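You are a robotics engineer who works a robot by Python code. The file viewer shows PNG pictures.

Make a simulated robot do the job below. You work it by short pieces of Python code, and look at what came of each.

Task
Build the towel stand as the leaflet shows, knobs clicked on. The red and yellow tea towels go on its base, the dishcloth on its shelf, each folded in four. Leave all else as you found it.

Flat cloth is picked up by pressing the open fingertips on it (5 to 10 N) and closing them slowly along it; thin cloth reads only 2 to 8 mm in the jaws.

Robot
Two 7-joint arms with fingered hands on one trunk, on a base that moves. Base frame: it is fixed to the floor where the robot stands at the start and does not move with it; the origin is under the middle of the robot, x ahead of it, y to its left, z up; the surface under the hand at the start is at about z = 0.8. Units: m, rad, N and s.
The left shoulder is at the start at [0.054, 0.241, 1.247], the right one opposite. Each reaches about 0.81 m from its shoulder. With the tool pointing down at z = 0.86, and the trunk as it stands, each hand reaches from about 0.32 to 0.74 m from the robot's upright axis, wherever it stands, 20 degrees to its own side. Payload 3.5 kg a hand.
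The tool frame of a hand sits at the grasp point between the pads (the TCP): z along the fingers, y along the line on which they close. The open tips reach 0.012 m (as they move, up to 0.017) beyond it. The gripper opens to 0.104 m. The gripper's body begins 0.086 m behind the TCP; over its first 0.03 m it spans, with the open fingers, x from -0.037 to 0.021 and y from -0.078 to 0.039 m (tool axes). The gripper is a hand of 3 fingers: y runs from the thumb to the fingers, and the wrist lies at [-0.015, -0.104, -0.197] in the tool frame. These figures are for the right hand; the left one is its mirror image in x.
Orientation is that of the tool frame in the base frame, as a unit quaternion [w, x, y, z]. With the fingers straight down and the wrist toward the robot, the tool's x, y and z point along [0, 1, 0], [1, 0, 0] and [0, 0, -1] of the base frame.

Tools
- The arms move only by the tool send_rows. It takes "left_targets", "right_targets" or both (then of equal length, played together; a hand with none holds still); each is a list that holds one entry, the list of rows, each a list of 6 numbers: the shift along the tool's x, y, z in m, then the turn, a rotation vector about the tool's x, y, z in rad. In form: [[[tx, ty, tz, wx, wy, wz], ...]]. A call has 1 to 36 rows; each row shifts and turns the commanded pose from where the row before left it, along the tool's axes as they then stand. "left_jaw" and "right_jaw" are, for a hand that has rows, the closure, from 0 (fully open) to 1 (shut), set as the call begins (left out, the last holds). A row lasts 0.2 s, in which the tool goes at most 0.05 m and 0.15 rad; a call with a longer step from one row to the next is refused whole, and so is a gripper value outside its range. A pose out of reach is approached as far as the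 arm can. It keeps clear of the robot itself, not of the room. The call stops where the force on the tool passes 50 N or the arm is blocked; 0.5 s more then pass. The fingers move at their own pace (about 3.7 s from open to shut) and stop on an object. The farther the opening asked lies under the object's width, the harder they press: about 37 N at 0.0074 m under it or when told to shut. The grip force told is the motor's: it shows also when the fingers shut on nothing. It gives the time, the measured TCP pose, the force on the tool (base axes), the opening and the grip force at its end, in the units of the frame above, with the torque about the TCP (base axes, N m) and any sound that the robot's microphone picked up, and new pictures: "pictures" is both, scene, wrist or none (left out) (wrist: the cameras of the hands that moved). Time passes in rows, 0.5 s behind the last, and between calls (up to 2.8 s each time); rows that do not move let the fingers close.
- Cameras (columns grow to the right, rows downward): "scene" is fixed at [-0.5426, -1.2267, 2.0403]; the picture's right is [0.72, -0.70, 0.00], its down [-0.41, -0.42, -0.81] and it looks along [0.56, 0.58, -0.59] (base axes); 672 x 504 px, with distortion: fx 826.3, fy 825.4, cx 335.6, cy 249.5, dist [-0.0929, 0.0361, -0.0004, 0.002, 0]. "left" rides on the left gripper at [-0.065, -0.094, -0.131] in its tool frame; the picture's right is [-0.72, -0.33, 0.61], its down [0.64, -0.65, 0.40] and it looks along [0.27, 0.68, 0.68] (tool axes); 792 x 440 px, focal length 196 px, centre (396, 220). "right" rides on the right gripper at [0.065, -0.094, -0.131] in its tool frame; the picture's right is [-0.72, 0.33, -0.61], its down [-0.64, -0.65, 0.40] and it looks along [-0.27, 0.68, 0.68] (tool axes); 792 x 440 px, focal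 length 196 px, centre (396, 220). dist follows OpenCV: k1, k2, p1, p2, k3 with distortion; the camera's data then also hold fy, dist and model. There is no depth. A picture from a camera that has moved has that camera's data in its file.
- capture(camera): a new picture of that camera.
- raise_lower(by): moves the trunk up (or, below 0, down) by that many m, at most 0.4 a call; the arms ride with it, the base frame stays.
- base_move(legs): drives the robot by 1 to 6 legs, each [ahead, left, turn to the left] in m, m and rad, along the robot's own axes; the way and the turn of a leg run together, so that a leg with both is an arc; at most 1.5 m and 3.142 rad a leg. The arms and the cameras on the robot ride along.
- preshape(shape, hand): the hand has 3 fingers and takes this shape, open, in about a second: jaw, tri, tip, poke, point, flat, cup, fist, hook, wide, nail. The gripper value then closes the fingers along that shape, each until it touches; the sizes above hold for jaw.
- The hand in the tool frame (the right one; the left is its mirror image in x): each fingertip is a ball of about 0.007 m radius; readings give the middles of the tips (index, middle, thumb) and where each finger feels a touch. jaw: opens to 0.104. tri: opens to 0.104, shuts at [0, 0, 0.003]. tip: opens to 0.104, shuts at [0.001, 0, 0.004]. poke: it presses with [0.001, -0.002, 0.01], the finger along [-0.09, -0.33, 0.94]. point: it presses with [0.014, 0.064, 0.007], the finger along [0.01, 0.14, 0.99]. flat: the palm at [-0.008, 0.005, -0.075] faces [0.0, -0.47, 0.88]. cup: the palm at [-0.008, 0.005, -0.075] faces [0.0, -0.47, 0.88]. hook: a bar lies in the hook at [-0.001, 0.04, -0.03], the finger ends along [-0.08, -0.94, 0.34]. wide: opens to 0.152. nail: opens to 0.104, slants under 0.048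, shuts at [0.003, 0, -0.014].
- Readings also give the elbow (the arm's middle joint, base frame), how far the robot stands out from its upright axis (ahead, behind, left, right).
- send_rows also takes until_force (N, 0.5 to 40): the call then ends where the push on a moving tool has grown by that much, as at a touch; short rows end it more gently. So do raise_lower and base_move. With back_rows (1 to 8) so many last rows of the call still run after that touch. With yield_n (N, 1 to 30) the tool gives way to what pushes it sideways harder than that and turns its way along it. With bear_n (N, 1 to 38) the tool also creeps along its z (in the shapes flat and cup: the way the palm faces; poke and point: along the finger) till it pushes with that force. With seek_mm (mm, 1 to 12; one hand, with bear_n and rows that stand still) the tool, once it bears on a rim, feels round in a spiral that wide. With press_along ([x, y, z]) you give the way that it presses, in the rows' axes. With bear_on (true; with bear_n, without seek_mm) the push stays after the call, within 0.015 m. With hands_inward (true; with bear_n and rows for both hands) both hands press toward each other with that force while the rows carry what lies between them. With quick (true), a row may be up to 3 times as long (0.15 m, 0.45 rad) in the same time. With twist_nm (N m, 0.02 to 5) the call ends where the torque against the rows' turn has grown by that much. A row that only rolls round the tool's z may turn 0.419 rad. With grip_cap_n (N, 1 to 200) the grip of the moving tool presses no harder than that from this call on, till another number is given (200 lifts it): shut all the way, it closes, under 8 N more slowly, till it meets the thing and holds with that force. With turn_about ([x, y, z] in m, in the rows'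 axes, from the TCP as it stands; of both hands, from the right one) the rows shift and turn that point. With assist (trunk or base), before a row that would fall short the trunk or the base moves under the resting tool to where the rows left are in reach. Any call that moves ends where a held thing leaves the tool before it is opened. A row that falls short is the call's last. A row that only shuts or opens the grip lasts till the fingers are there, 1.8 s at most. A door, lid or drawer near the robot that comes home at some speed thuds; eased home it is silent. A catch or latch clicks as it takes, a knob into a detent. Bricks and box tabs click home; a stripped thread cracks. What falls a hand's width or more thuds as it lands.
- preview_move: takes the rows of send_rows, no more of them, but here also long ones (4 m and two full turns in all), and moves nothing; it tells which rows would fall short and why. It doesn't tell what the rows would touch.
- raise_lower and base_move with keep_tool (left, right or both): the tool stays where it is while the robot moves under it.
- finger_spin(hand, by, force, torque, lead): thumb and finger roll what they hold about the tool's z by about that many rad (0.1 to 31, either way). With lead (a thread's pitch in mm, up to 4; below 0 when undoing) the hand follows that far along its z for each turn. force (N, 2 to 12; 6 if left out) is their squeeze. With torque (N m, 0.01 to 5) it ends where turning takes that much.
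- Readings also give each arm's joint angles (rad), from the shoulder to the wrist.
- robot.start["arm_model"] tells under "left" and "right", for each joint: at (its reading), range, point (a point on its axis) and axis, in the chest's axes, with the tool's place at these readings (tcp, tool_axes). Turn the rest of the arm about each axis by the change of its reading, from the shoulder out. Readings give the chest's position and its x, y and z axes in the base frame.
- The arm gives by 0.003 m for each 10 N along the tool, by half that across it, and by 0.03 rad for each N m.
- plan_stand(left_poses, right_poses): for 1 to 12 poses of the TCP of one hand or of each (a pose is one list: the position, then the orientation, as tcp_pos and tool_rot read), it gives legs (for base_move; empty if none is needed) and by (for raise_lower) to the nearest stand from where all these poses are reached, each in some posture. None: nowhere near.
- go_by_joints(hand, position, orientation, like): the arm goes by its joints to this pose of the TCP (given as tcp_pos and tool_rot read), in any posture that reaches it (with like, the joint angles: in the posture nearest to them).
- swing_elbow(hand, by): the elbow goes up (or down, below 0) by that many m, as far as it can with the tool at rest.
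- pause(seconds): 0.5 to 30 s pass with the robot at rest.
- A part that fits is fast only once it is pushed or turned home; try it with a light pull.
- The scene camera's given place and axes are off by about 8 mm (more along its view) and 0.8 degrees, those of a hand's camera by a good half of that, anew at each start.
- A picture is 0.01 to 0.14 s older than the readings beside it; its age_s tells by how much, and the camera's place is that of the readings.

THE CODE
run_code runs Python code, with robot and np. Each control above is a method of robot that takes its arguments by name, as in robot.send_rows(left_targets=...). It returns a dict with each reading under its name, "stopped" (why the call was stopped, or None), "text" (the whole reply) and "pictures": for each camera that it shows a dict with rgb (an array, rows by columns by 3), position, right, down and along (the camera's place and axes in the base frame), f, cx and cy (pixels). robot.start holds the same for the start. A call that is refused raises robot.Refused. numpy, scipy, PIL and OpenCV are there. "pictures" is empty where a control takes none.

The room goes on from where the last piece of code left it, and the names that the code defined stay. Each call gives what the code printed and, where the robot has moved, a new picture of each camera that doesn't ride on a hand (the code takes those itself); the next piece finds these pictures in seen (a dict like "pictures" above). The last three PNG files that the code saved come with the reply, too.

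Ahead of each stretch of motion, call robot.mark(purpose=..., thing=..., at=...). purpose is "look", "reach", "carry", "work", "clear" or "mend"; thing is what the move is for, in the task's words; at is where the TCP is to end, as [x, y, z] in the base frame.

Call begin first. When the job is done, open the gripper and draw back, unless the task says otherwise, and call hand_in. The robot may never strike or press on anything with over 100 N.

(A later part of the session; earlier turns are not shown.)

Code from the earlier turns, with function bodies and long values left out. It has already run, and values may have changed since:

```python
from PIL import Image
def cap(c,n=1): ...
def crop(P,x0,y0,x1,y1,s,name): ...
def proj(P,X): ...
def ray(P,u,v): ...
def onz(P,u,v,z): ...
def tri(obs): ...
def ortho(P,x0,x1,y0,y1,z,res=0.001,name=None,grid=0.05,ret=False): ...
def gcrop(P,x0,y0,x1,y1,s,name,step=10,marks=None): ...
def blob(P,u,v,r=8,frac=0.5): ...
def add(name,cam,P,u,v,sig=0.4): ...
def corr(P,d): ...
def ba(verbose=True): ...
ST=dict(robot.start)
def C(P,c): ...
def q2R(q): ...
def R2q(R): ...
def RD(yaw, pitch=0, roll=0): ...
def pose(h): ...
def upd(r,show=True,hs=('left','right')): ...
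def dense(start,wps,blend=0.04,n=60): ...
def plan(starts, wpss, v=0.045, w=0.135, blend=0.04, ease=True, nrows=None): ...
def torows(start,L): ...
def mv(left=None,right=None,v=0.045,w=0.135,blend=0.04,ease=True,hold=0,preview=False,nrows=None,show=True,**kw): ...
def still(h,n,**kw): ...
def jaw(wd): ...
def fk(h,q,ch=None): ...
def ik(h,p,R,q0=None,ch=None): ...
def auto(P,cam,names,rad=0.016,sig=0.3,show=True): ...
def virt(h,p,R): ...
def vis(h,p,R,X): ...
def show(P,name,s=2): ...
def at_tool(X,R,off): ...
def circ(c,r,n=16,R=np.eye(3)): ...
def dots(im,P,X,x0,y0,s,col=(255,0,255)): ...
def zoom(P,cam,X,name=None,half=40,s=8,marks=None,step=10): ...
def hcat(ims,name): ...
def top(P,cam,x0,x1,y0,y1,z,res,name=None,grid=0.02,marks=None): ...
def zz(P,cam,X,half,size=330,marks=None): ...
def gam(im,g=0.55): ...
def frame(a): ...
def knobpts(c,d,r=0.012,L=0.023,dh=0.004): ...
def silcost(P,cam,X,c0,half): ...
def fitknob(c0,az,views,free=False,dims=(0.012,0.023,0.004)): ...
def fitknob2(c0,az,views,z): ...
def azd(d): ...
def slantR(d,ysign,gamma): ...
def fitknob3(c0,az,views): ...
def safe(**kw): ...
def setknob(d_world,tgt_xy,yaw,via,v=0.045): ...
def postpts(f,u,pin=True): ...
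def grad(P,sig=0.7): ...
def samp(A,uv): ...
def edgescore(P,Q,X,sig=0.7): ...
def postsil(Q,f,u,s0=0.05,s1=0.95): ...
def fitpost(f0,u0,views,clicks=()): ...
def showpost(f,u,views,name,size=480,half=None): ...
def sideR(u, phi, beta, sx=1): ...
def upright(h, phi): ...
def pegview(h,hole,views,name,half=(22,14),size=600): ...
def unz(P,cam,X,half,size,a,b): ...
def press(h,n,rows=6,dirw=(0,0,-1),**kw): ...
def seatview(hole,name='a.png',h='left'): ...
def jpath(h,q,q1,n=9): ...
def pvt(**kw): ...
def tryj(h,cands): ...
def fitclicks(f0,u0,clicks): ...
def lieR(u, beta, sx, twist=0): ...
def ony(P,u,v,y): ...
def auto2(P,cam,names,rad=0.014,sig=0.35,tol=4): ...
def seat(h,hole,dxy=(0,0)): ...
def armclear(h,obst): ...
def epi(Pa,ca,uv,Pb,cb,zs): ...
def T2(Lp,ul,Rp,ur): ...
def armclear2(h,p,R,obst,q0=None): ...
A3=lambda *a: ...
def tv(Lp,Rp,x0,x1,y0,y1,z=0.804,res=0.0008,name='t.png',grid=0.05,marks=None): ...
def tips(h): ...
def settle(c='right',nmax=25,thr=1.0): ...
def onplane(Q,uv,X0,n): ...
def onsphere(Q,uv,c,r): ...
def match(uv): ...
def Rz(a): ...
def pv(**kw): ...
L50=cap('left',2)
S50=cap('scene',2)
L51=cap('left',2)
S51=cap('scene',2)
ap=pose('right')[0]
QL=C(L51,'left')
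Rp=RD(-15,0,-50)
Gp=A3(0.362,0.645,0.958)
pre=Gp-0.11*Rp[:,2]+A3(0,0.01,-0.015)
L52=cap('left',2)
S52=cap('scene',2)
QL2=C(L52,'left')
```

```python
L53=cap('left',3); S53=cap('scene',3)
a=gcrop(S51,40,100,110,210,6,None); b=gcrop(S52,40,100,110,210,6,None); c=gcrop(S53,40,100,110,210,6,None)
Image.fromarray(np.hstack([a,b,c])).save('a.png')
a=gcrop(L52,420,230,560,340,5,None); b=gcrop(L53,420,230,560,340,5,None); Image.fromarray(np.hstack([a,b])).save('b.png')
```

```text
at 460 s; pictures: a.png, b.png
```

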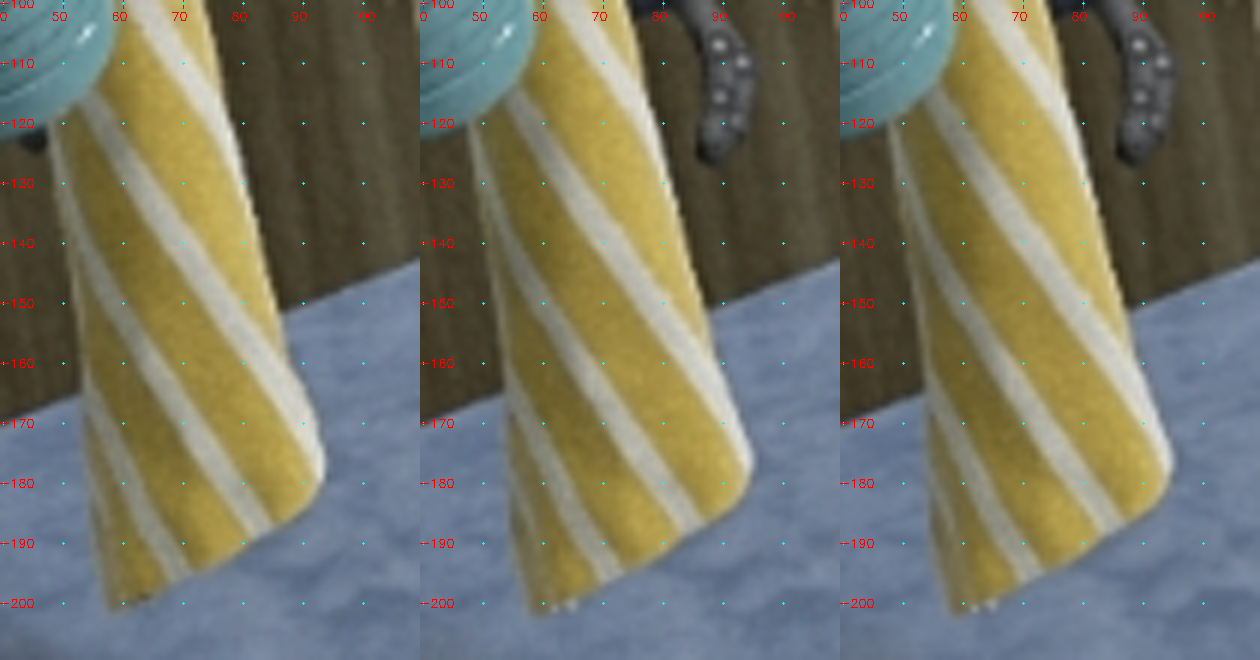

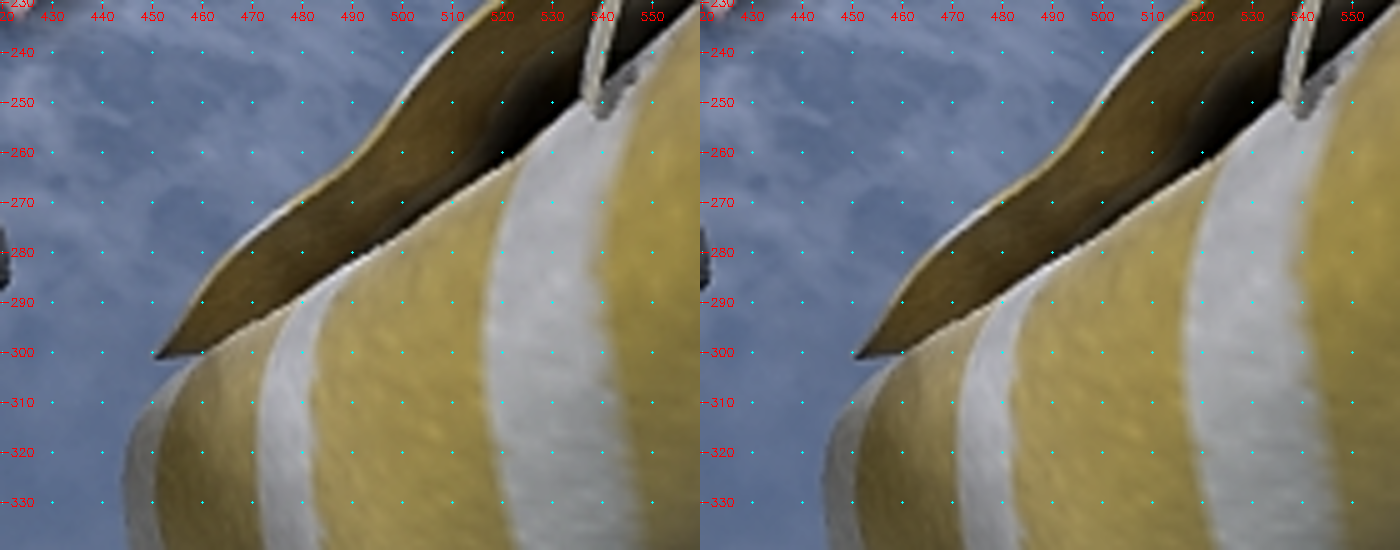

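```python
from scipy.optimize import least_squares
QL2=C(L53,'left')
obs=np.array([(455,304),(490,284),(537,250),(657,154)],float)
for per in (0.044,0.047,0.05):
    ws=0.322-per*np.arange(4)
    def f(x):
        u=np.array([x[0],x[1],-1.]); u/=np.linalg.norm(u)
        return np.concatenate([proj(QL2,ap+u*w*x[2])[0][0]-o for w,o in zip(ws,obs)])
    s=least_squares(f,[0.05,0.05,1.45]); u=np.array([s.x[0],s.x[1],-1.]); u/=np.linalg.norm(u)
    print(per,np.round(s.fun,1),[np.round(ap+u*w*s.x[2],3).tolist() for w in ws])
for L0 in (0.455,0.465):
    print(onsphere(QL2,(451,301),ap,L0)[1],onsphere(QL2,(460,300),ap,L0)[1])
for uv,d in [((444,330),0.5),((444,370),0.54),((455,405),0.565)]: print(uv,onsphere(QL2,uv,ap,d)[1])
QS=C(S53,'scene'); print(onsphere(QS,(95,177),ap,0.47)[1],onsphere(QS,(86,187),ap,0.48)[1],onsphere(QS,(72,196),ap,0.495)[1])
```

```text
0.044 [  6.4  17.    3.7   5.7   8.5 -10.5 -14.9  -8. ] [[0.322, 0.686, 0.949], [0.32, 0.681, 1.011], [0.319, 0.676, 1.072], [0.317, 0.671, 1.134]]
0.047 [  7.4  16.    3.4   6.    7.2  -9.2 -14.3  -8.6] [[0.323, 0.668, 0.925], [0.321, 0.666, 0.995], [0.32, 0.663, 1.064], [0.318, 0.66, 1.133]]
0.05 [  8.4  15.    3.1   6.3   5.8  -7.9 -13.6  -9.2] [[0.325, 0.649, 0.899], [0.323, 0.649, 0.977], [0.32, 0.649, 1.055], [0.318, 0.649, 1.132]]
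[0.343 0.678 0.947] [0.339 0.667 0.946]
[0.345 0.671 0.936] [0.34  0.659 0.936]
(444, 330) [0.329 0.682 0.901]
(444, 370) [0.299 0.695 0.862]
(455, 405) [0.266 0.699 0.838]
[0.322 0.571 0.936] [0.282 0.551 0.931] [0.24  0.555 0.919]
at 460 s; pictures: none, as the robot has not moved
```

```python
Rp=RD(-24,0,-50); H=A3(0.346,0.675,0.957); nrm=Rp[:,1]; tdir=np.cross(nrm,[0,0,1.])
Gp=H+0.016*tdir+0.012*nrm; pre=Gp-0.05*Rp[:,2]
print(tdir,Gp,pre,pv(left=[(pre,Rp),(Gp,Rp)]))
r=safe(left=[(pre,Rp)],v=0.025)
settle('left',40); L54=cap('left',3); S54=cap('scene',2)
QL4=C(L54,'left'); m=proj(QL4,A3(0.344,0.673,0.939))[0][0]; print(m)
gcrop(L54,370,200,530,360,6,'b.png',marks=[m])
```

```text
[-0.40673664 -0.91354546  0.        ] [0.35045476 0.65550243 0.957     ] [0.36603368 0.69049325 0.98913938] OK
t 460.8 stopped: None
  left [0.3659 0.691  0.9897] yaw -23.8 z [-0.31 -0.7  -0.64] F [-0.7, 2.1, -4.6] w 0.0282 g 0.0
  | left joints allow a turn about the tool's z of: [0.175, -0.349]
settled after 1 t None 0
[417.56185845 293.43594535]
at 461 s; pictures: scene, b.png
```

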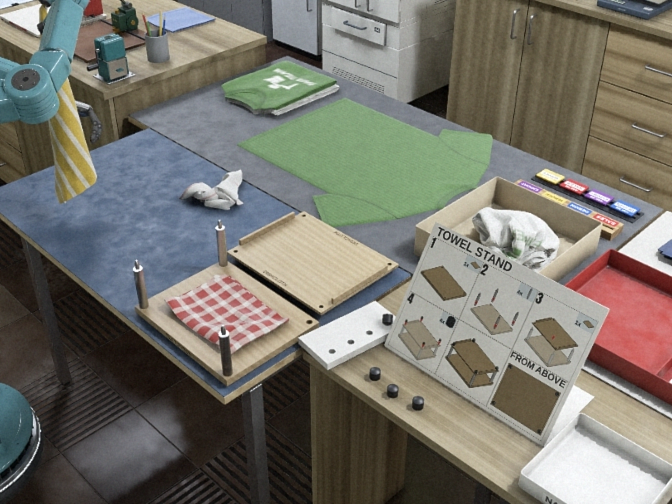

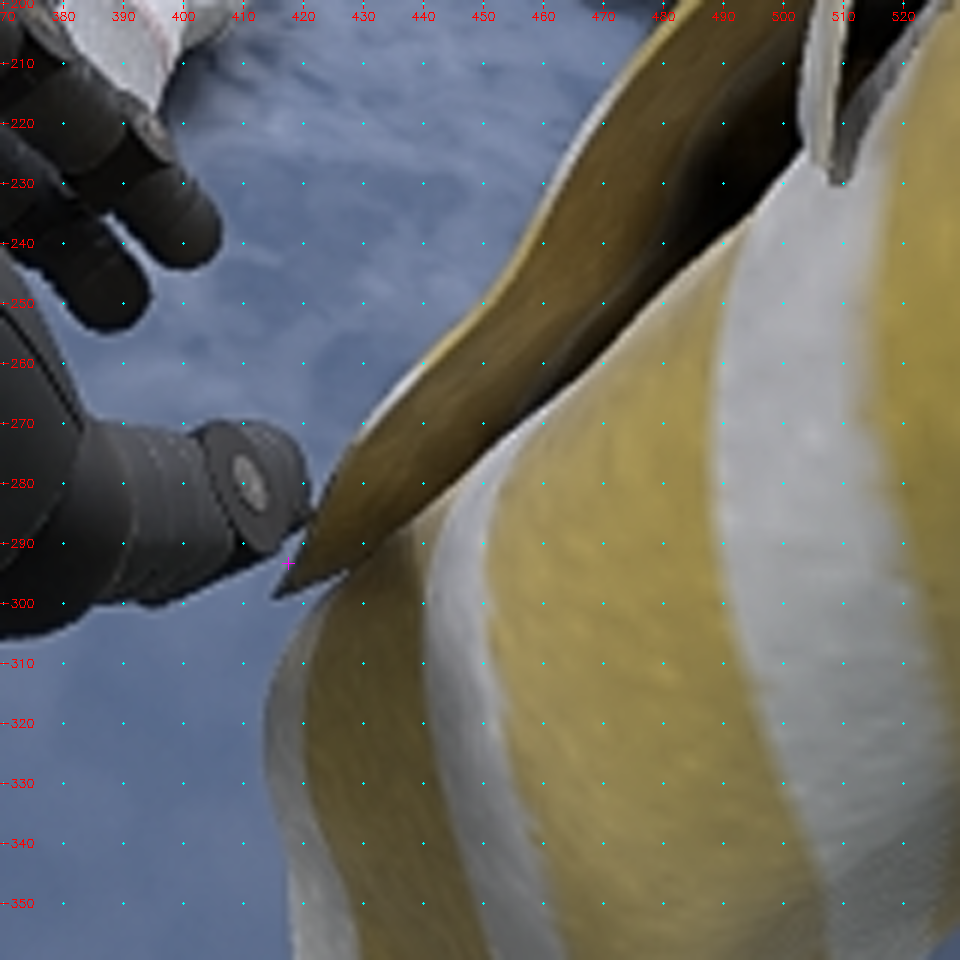

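```python
L55=cap('left',3); S55=cap('scene',3)
a=gcrop(S53,40,100,110,210,6,None); b=gcrop(S54,40,100,110,210,6,None); c=gcrop(S55,40,100,110,210,6,None)
Image.fromarray(np.hstack([a,b,c])).save('a.png')
QL5=C(L55,'left'); gcrop(L55,370,200,530,360,6,'b.png')
print(tri([(QL2,451,301),(QL4,415,299)]),tri([(QL2,539,252),(QL4,509,230)]), pose('right')[0])
for L0 in (0.45,0.46,0.47): print(onsphere(QL4,(415,299),ap,L0)[1],onsphere(QL4,(428,294),ap,L0)[1])
```

```text
(array([0.33541121, 0.70231536, 0.98121259]), [array([1. , 2.3]), array([-1.3, -2.5])]) (array([0.32236871, 0.51579016, 0.96403131]), [array([1.8, 0.5]), array([-1.8, -0.3])]) [0.3107 0.6502 1.4001]
[0.339 0.687 0.952] [0.335 0.672 0.951]
[0.341 0.681 0.942] [0.336 0.666 0.941]
[0.343 0.675 0.931] [0.338 0.659 0.931]
at 461 s; pictures: a.png, b.png
```

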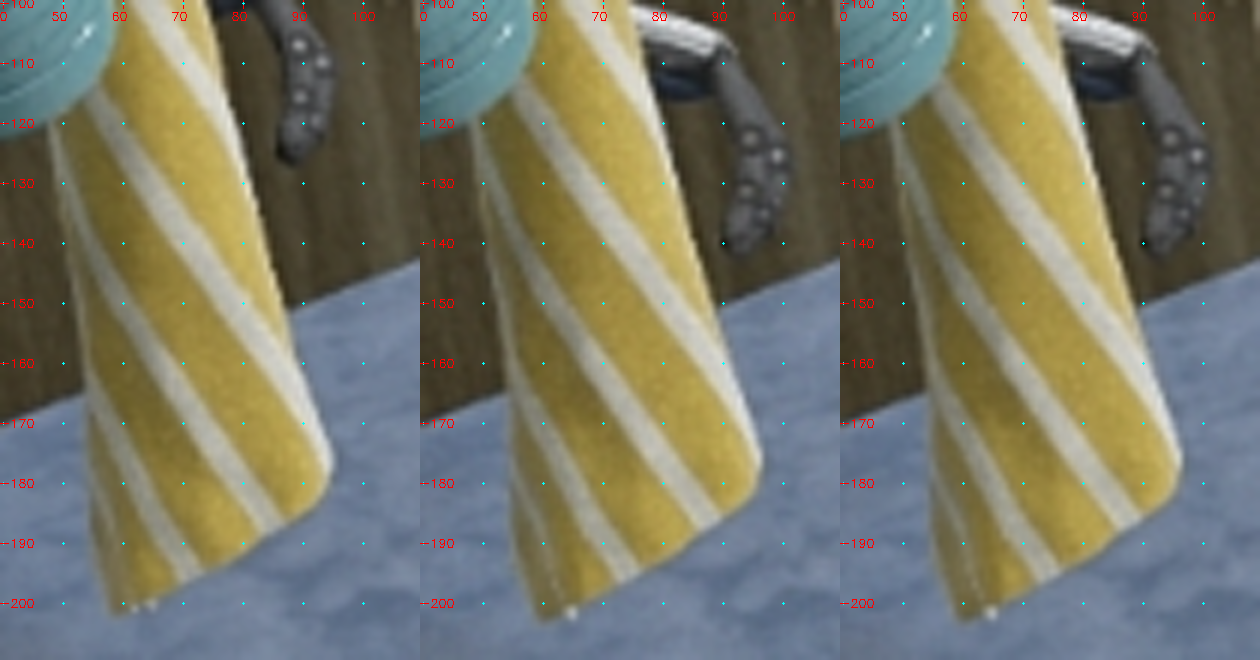

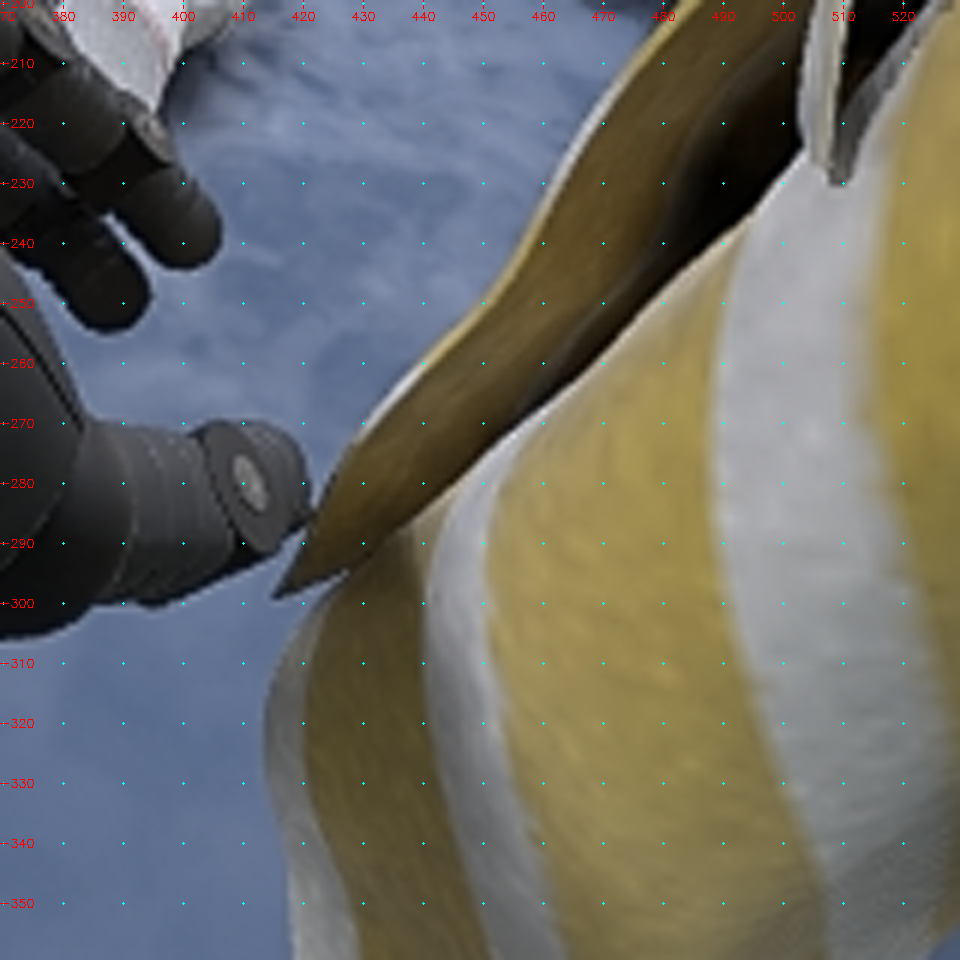

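```python
for uv in [(415,299),(420,288),(424,279),(430,271),(440,260),(452,248),(460,234)]:
    print(uv,[np.round(ony(QL5,*uv,y),3).tolist() for y in (0.672,0.681)])
print('lobe')
for uv in [(424,301),(428,294),(440,284),(455,271)]:
    print(uv,[np.round(ony(QL5,*uv,y),3).tolist() for y in (0.665,0.68,0.69)])
print(tips('left'))
```

```text
(415, 299) [[0.344, 0.672, 0.925], [0.341, 0.681, 0.941]]
(420, 288) [[0.344, 0.672, 0.948], [0.341, 0.681, 0.963]]
(424, 279) [[0.345, 0.672, 0.965], [0.341, 0.681, 0.978]]
(430, 271) [[0.343, 0.672, 0.98], [0.34, 0.681, 0.992]]
(440, 260) [[0.339, 0.672, 1.001], [0.336, 0.681, 1.011]]
(452, 248) [[0.335, 0.672, 1.02], [0.333, 0.681, 1.029]]
(460, 234) [[0.335, 0.672, 1.035], [0.332, 0.681, 1.043]]
lobe
(424, 301) [[0.337, 0.665, 0.924], [0.333, 0.68, 0.95], [0.33, 0.69, 0.967]]
(428, 294) [[0.336, 0.665, 0.94], [0.332, 0.68, 0.963], [0.33, 0.69, 0.979]]
(440, 284) [[0.331, 0.665, 0.967], [0.328, 0.68, 0.987], [0.325, 0.69, 1.0]]
(455, 271) [[0.326, 0.665, 0.994], [0.323, 0.68, 1.011], [0.321, 0.69, 1.022]]
[array([0.38229145, 0.67611159, 0.99146224]), array([0.38681999, 0.68576238, 0.97743211]), array([0.34468742, 0.69768763, 0.98787457])]
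at 461 s; pictures: none, as the robot has not moved
```

```python
T1=A3(0.354,0.692,0.970); T2_=A3(0.353,0.674,0.963); T3=A3(0.357,0.664,0.962)
robot.mark(purpose='reach',thing='yellow tea towel, neighbouring corner',at=T3.tolist())
r=safe(left=[(T1,Rp),(T2_,Rp),(T3,Rp)],v=0.012,blend=0.004)
L56=cap('left',2); gcrop(L56,350,190,510,350,6,'b.png'); print(tips('left'))
```

```text
t 462.4 stopped: None
  left [0.3571 0.6633 0.9617] yaw -24.1 z [-0.31 -0.7  -0.64] F [-1.2, 1.9, -4.2] w 0.0282 g 0.0
  | left joints allow a turn about the tool's z of: [0.175, -0.349]
[array([0.37340175, 0.64832713, 0.96357515]), array([0.37805644, 0.65792885, 0.94955263]), array([0.3359336 , 0.67009793, 0.9597502 ])]
at 463 s; pictures: scene, b.png
```

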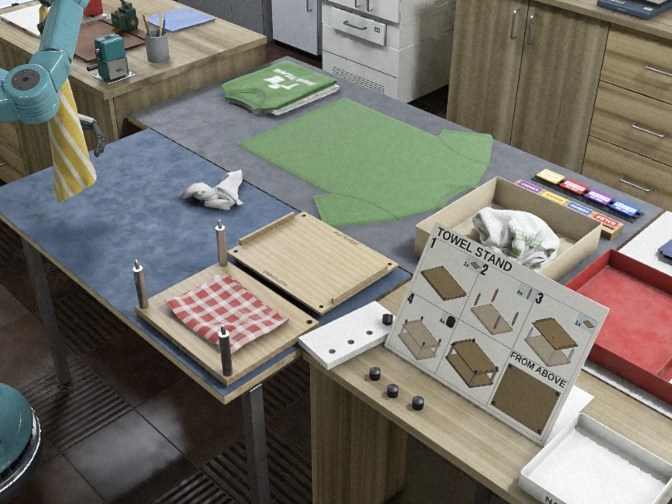

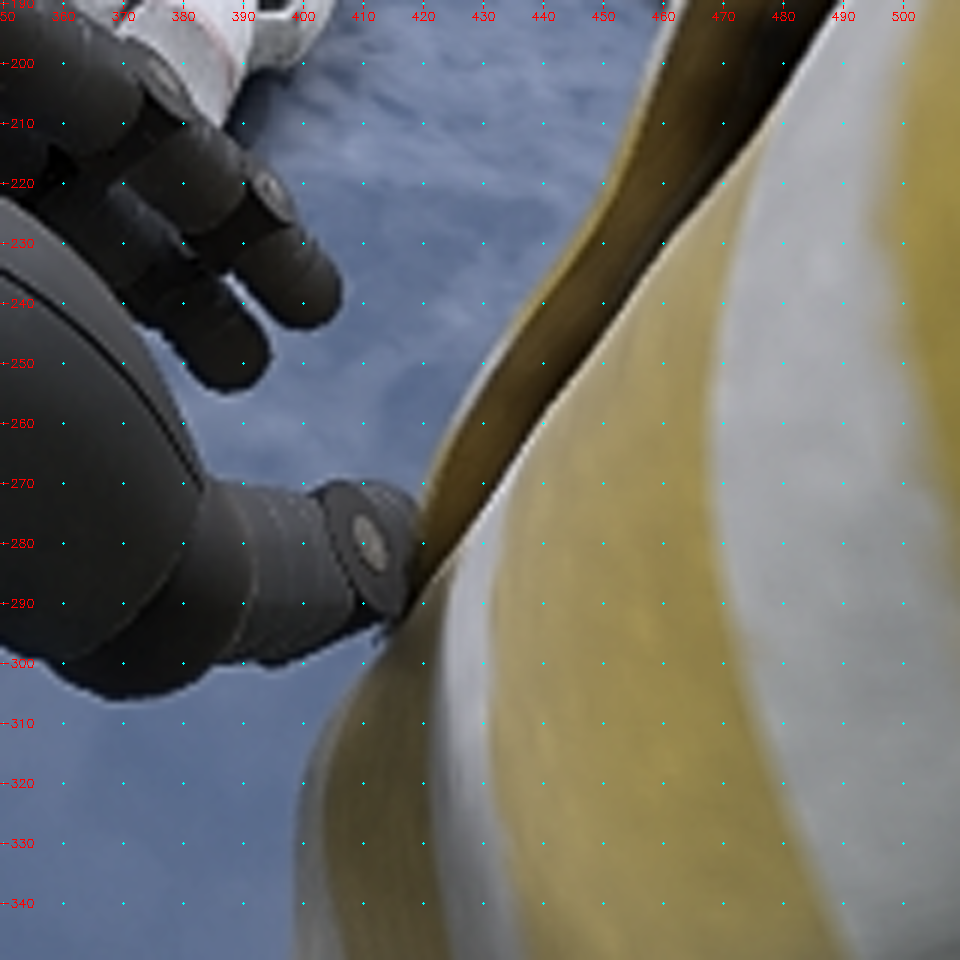

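```python
ap0=A3(0.3493,0.5808,1.4008); QS0=C(S50,'scene'); QL0=C(L50,'left')
hemS=np.array([(115.5,165.5),(104,168.5),(96,171),(88,175),(79,177.5),(70,178.5)],float)
for uv in [(590,307),(580,310.5),(572,310),(562,308)]:
    d=ray(QL0,*uv); d/=np.linalg.norm(d); out=[]
    for t in np.arange(0.28,0.45,0.01):
        X=QL0['position']+d*t; out.append((round(np.linalg.norm(X-ap0),3),np.round(proj(QS0,X)[0][0],1).tolist()))
    print(uv,[o for o in out if 0.44<o[0]<0.5])
gcrop(L55,380,330,560,440,5,'a.png'); gcrop(L50,470,220,650,330,5,'b.png'); gcrop(S50,60,140,135,200,12,'c.png')
```

```text
(590, 307) [(np.float64(0.445), [54.7, 160.2]), (np.float64(0.449), [57.2, 163.0]), (np.float64(0.453), [59.6, 165.7]), (np.float64(0.457), [62.1, 168.4]), (np.float64(0.461), [64.5, 171.1]), (np.float64(0.466), [67.0, 173.9]), (np.float64(0.47), [69.5, 176.6]), (np.float64(0.475), [71.9, 179.3]), (np.float64(0.48), [74.4, 182.1]), (np.float64(0.486), [76.9, 184.8]), (np.float64(0.491), [79.3, 187.5]), (np.float64(0.496), [81.8, 190.3])]
(580, 310.5) [(np.float64(0.452), [54.3, 161.8]), (np.float64(0.457), [56.8, 164.6]), (np.float64(0.461), [59.2, 167.3]), (np.float64(0.465), [61.6, 170.1]), (np.float64(0.47), [64.0, 172.9]), (np.float64(0.474), [66.5, 175.6]), (np.float64(0.479), [68.9, 178.4]), (np.float64(0.484), [71.3, 181.2]), (np.float64(0.49), [73.8, 184.0]), (np.float64(0.495), [76.2, 186.8])]
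(572, 310) [(np.float64(0.456), [54.8, 162.2]), (np.float64(0.461), [57.2, 165.0]), (np.float64(0.465), [59.7, 167.8]), (np.float64(0.469), [62.1, 170.6]), (np.float64(0.474), [64.5, 173.3]), (np.float64(0.479), [67.0, 176.1]), (np.float64(0.484), [69.4, 178.9]), (np.float64(0.489), [71.9, 181.7]), (np.float64(0.494), [74.3, 184.5])]
(562, 308) [(np.float64(0.461), [55.7, 162.4]), (np.float64(0.465), [58.2, 165.2]), (np.float64(0.469), [60.6, 168.0]), (np.float64(0.474), [63.1, 170.8]), (np.float64(0.479), [65.5, 173.5]), (np.float64(0.484), [68.0, 176.3]), (np.float64(0.489), [70.5, 179.1]), (np.float64(0.494), [72.9, 181.9]), (np.float64(0.499), [75.4, 184.6])]
at 463 s; pictures: a.png, b.png, c.png
```

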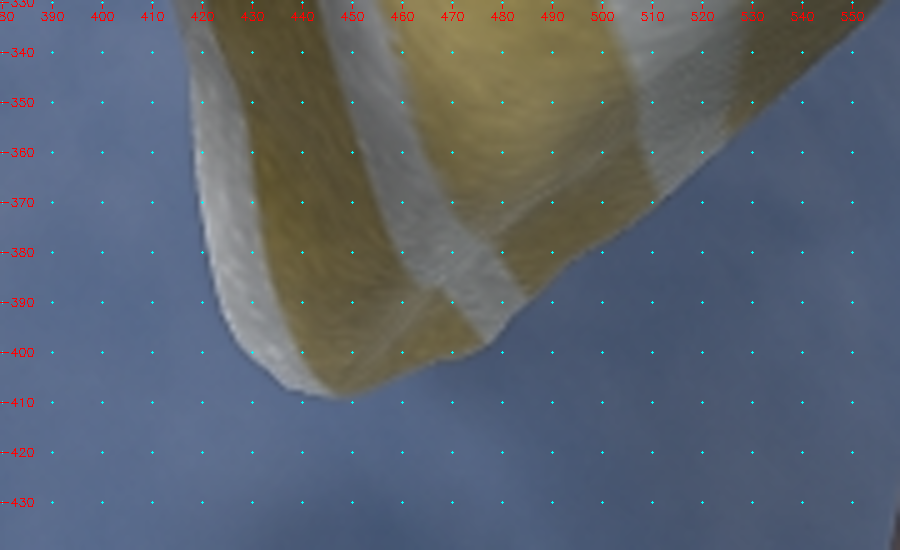

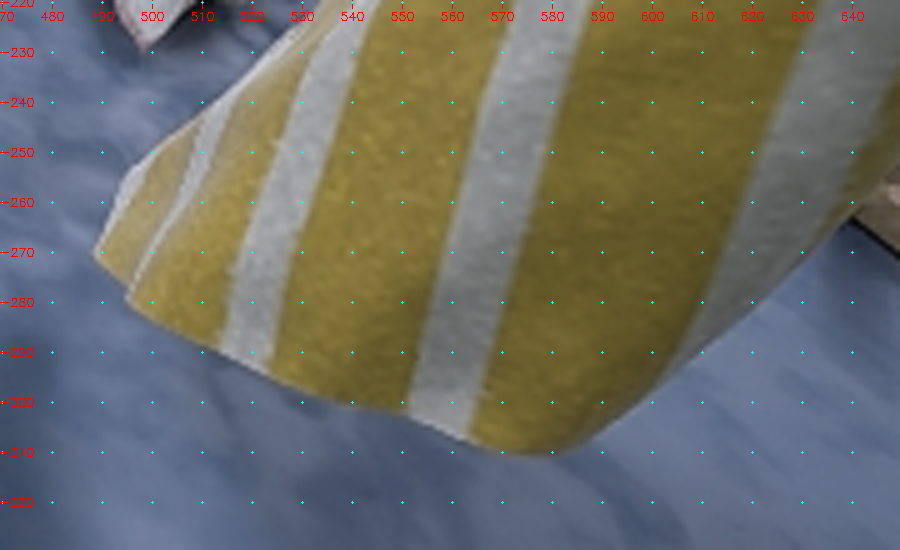

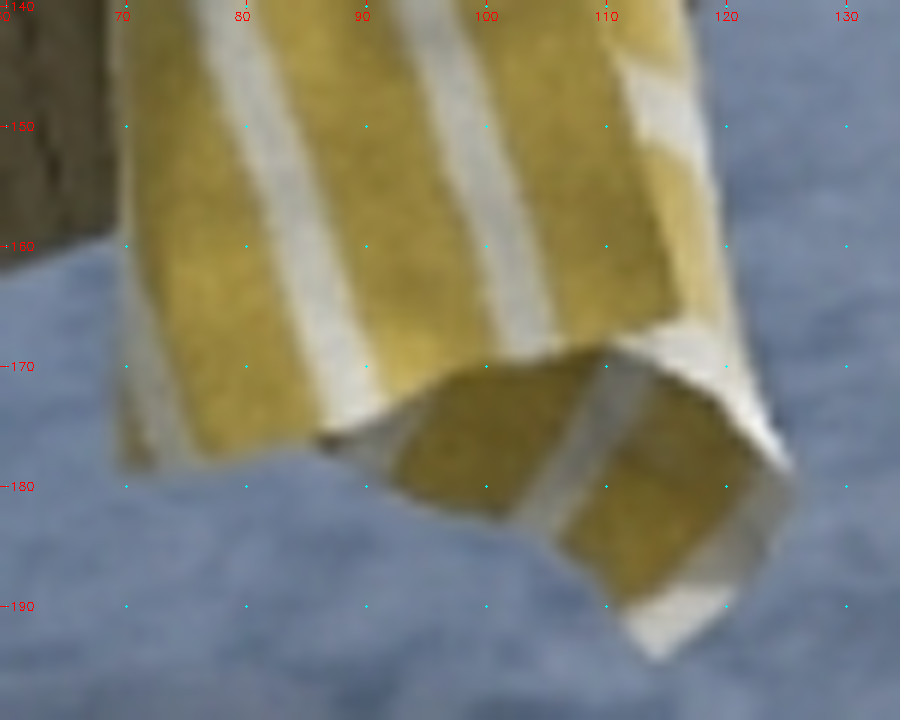

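```python
robot.mark(purpose='mend',thing='yellow tea towel, neighbouring corner',at=[0.358,0.715,0.975])
r=safe(left=[(A3(0.366,0.685,0.966),Rp),(A3(0.36,0.715,0.975),Rp)],v=0.02,blend=0.005)
upd(robot.pause(seconds=6))
L57=cap('left',3); S57=cap('scene',3); gcrop(L57,370,190,530,350,6,'b.png'); print(tips('left'))
a=gcrop(S55,40,100,110,210,6,None); b=gcrop(S57,40,100,110,210,6,None); Image.fromarray(np.hstack([a,b])).save('a.png')
```

```text
t 464.5 stopped: None
  left [0.3605 0.7156 0.9759] yaw -24.0 z [-0.31 -0.7  -0.64] F [-1.0, 2.5, -4.2] w 0.0282 g 0.1
  | left joints allow a turn about the tool's z of: [0.175, -0.524]
t 470.7 stopped: None
  left [0.3604 0.7155 0.9757] yaw -24.0 z [-0.31 -0.7  -0.64] F [-0.9, 2.3, -4.4] w 0.0282 g 0.1
  right [0.3107 0.6503 1.4   ] yaw 105.0 z [ 0.37  0.66 -0.65] F [0.4, 1.2, 0.4] w 0.0 g 24.5
  | left_mean force: [-1.02, 2.29, -4.27] | right_mean force: [0.41, 1.23, 0.2]
[array([0.37672536, 0.70055061, 0.97755698]), array([0.38135896, 0.71016935, 0.96353915]), array([0.33922239, 0.72226711, 0.9737648 ])]
at 471 s; pictures: scene, b.png, a.png
```

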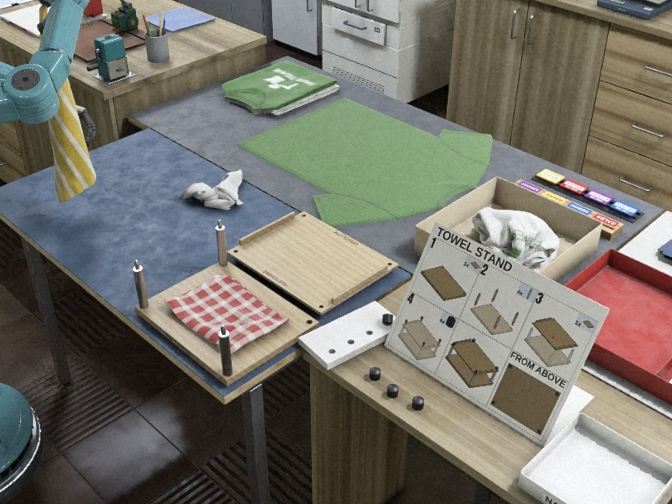

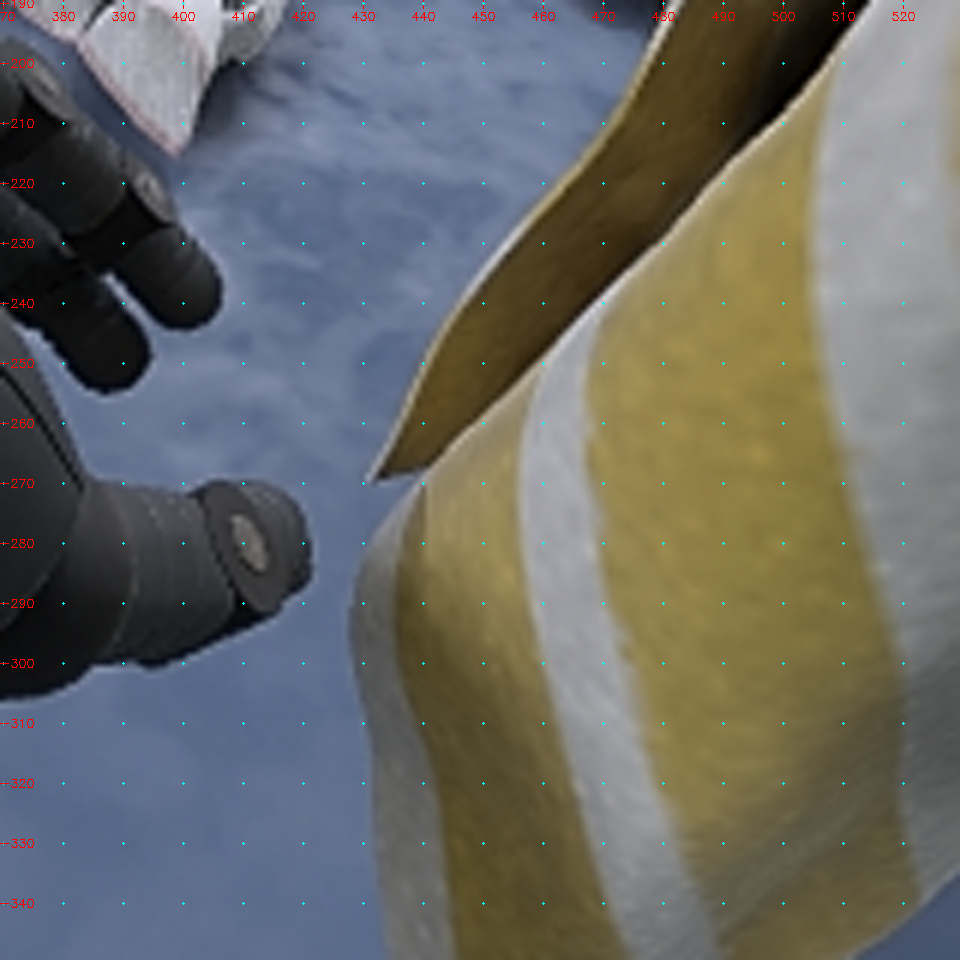

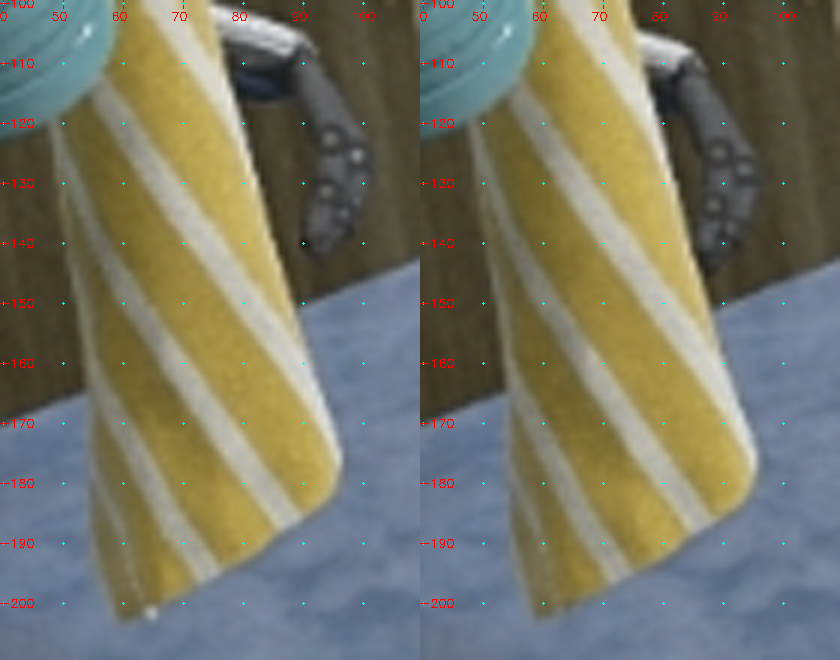

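```python
QL7=C(L57,'left')
for L0 in (0.445,0.452,0.46): print(L0,onsphere(QL7,(431.5,269.5),ap,L0)[1],onsphere(QL7,(441,267.3),ap,L0)[1])
print(tri([(QL7,431.5,269.5),(QL5,415,299)]),tri([(QL7,431.5,269.5),(QL2,451,301)]))
for uv in [(431.5,269.5),(437,257),(442,246),(450,234),(466,217)]:
    print(uv,[np.round(ony(QL7,*uv,y),3).tolist() for y in (0.675,0.685)])
print('lobe')
for uv in [(432,278),(441,268),(452,256),(468,240)]:
    print(uv,[np.round(ony(QL7,*uv,y),3).tolist() for y in (0.665,0.68,0.69)])
print(QL7['position'])
```

```text
0.445 [0.34  0.687 0.957] [0.336 0.676 0.956]
0.452 [0.342 0.681 0.95 ] [0.338 0.67  0.949]
0.46 [0.344 0.674 0.941] [0.339 0.663 0.941]
(array([0.33577754, 0.69759143, 0.97109214]), [array([0.5, 0.3]), array([-0.5, -0.3])]) (array([0.34438174, 0.67340164, 0.94023697]), [array([ 0.1, -0. ]), array([-0.1, -0. ])])
(431.5, 269.5) [[0.344, 0.675, 0.942], [0.341, 0.685, 0.955]]
(437, 257) [[0.344, 0.675, 0.963], [0.341, 0.685, 0.974]]
(442, 246) [[0.344, 0.675, 0.98], [0.341, 0.685, 0.99]]
(450, 234) [[0.342, 0.675, 0.998], [0.339, 0.685, 1.006]]
(466, 217) [[0.337, 0.675, 1.021], [0.334, 0.685, 1.028]]
lobe
(432, 278) [[0.342, 0.665, 0.918], [0.338, 0.68, 0.938], [0.335, 0.69, 0.952]]
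(441, 268) [[0.338, 0.665, 0.942], [0.334, 0.68, 0.96], [0.332, 0.69, 0.972]]
(452, 256) [[0.334, 0.665, 0.967], [0.331, 0.68, 0.982], [0.328, 0.69, 0.993]]
(468, 240) [[0.329, 0.665, 0.996], [0.326, 0.68, 1.008], [0.324, 0.69, 1.016]]
[0.29923662 0.8074638  1.11067813]
at 471 s; pictures: none, as the robot has not moved
```

```python
toff=tips('left')[2]-pose('left')[0]
robot.mark(purpose='reach',thing='yellow tea towel, neighbouring corner',at=[0.357,0.666,0.968])
r=mv(left=[(A3(0.331,0.706,0.970)-toff,Rp)],v=0.012,hold=1)
L58=cap('left',3); gcrop(L58,370,190,530,350,6,'b.png'); print(tips('left'))
```

```text
t 472.0 stopped: None
  left [0.3522 0.6997 0.9719] yaw -24.0 z [-0.31 -0.7  -0.64] F [-0.4, 2.2, -3.8] w 0.0282 g 0.1
  | left joints allow a turn about the tool's z of: [0.175, -0.524]
[array([0.36852536, 0.68475061, 0.97375698]), array([0.37315896, 0.69436935, 0.95973915]), array([0.33102239, 0.70646711, 0.9699648 ])]
at 472 s; pictures: scene, b.png
```

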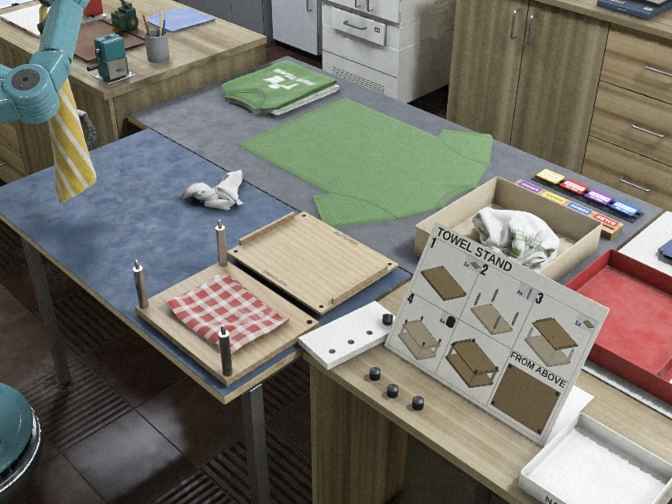

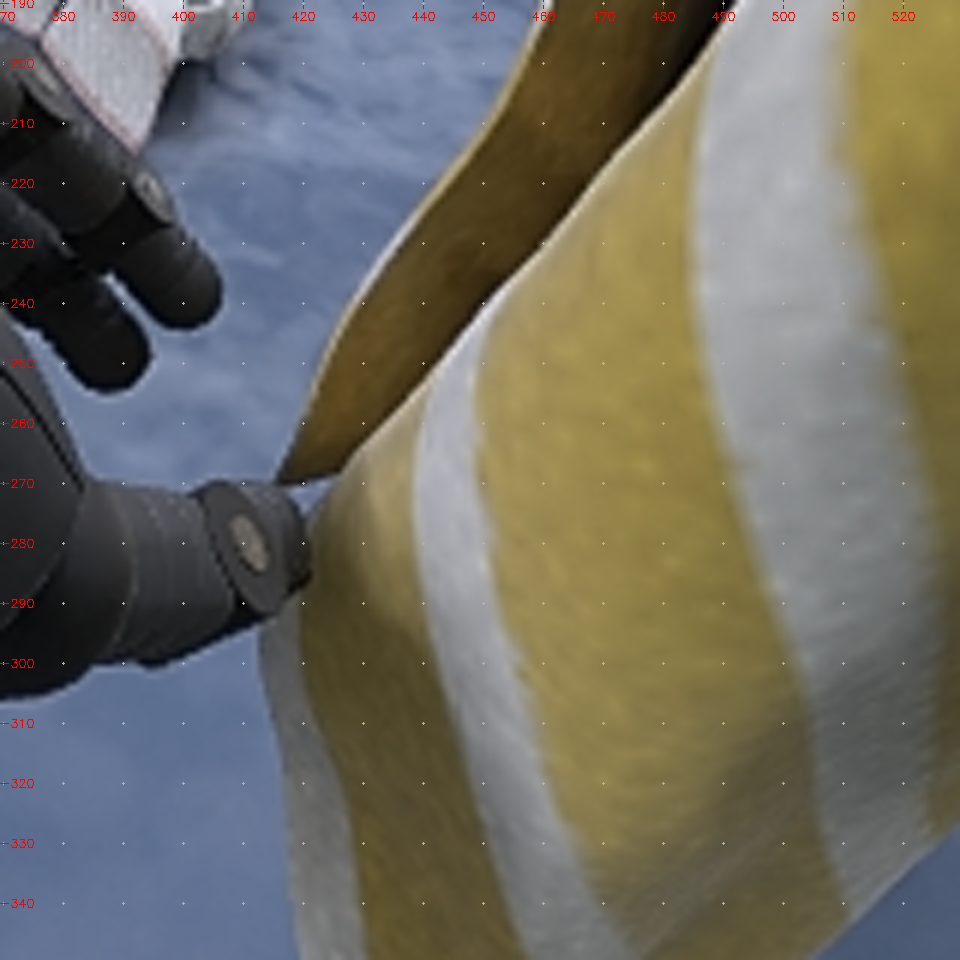

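```python
QL8=C(L58,'left')
for nm,a,b in [('C3',(431.3,269.5),(415.3,270)),('kink',(442,246),(424.5,246)),('hem2',(466,217),(446.5,217)),('st2 L edge',(456,270),(438.3,270)),('st2 R',(467,270),(449,270)),('st2 R250',(467.5,250),(449,250)),('st3 L',(504,230),(484.5,230)),('white R',(435.3,295),(419.3,296)),('st2 300',(460,300),(442,301))]:
    X,e=tri([(QL7,*a),(QL8,*b)]); print(nm,np.round(X,3),e,round(np.linalg.norm(X-ap),3))
print(onsphere(QL8,(415.3,270),ap,0.452)[1], proj(QL8,tips('left')[2])[0])
```

```text
C3 [0.34  0.688 0.958] [array([0. , 0.1]), array([-0. , -0.1])] 0.444
kink [0.34  0.687 0.991] [array([0. , 0.4]), array([-0. , -0.4])] 0.412
hem2 [0.334 0.685 1.027] [array([-0. ,  1.3]), array([ 0. , -1.4])] 0.375
st2 L edge [0.32  0.691 0.984] [array([-0. , -0.2]), array([0. , 0.2])] 0.418
st2 R [0.313 0.69  0.991] [array([-0. , -0.2]), array([0. , 0.2])] 0.411
st2 R250 [0.321 0.688 1.006] [array([0. , 0.4]), array([-0. , -0.4])] 0.396
st3 L [0.308 0.684 1.034] [array([0., 1.]), array([-0. , -1.1])] 0.367
white R [0.323 0.695 0.942] [array([-0. , -0.2]), array([0. , 0.2])] 0.46
st2 300 [0.304 0.7   0.969] [array([-0.1, -0.4]), array([0.1, 0.5])] 0.434
[0.342 0.682 0.95 ] [[411.13700993 280.53348469]]
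at 472 s; pictures: none, as the robot has not moved
```

```python
r=mv(left=[(A3(0.3325,0.693,0.973)-toff,Rp),(A3(0.3335,0.682,0.974)-toff,Rp),(A3(0.340,0.674,0.974)-toff,Rp)],v=0.006,blend=0.002,hold=1)
L59=cap('left',3); gcrop(L59,350,190,510,350,6,'b.png'); print(tips('left'))
```

```text
t 474.1 stopped: None
  left [0.3612 0.667  0.975 ] yaw -24.0 z [-0.31 -0.7  -0.65] F [-0.9, 1.9, -4.3] w 0.0282 g 0.0
  | left joints allow a turn about the tool's z of: [0.175, -0.349]
[array([0.37753827, 0.65204938, 0.97672908]), array([0.38216182, 0.6617896 , 0.96279205]), array([0.3400164 , 0.67376519, 0.9731245 ])]
at 475 s; pictures: scene, b.png
```

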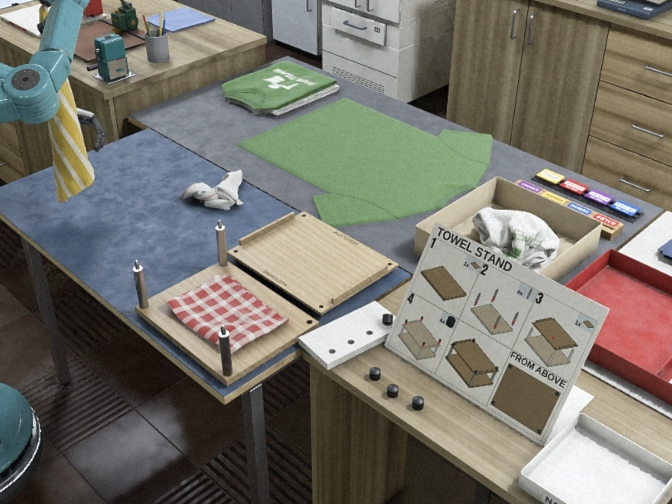

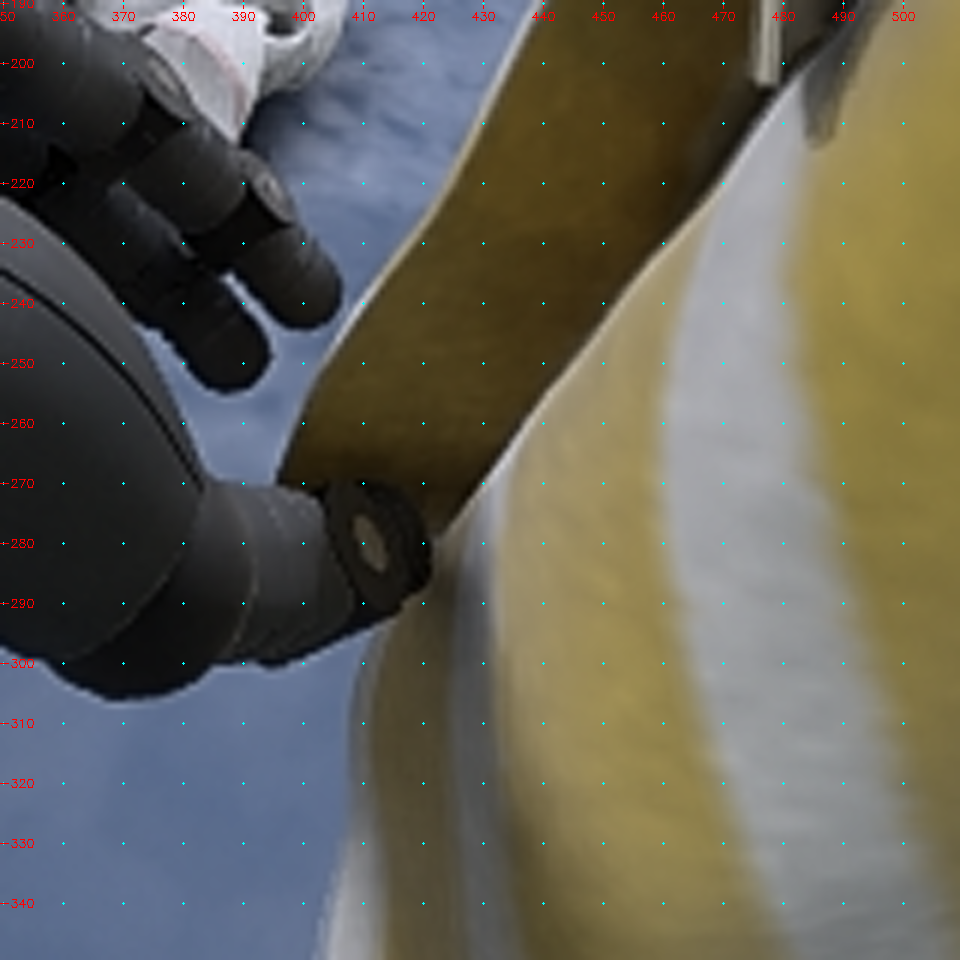

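```python
r=still('left',2,left_jaw=1.0,grip_cap_n=25)
print(ST['left_fingertips'])
L60=cap('left',3); gcrop(L60,350,190,510,350,6,'b.png')
```

```text
t 477.1 stopped: None
  left [0.3612 0.6671 0.9752] yaw -24.0 z [-0.31 -0.7  -0.65] F [-1.0, 2.1, -4.3] w 0.0 g 25.0
  | left_mean force: [-1.1, 1.96, -4.28] | right_mean force: [0.41, 1.27, 0.17] | left joints allow a turn about the tool's z of: [0.175, -0.349]
[[-0.006, 0.0041, 0.0037], [0.0099, -0.0017, 0.0031], [-0.0004, -0.0075, 0.003]]
at 477 s; pictures: scene, b.png
```

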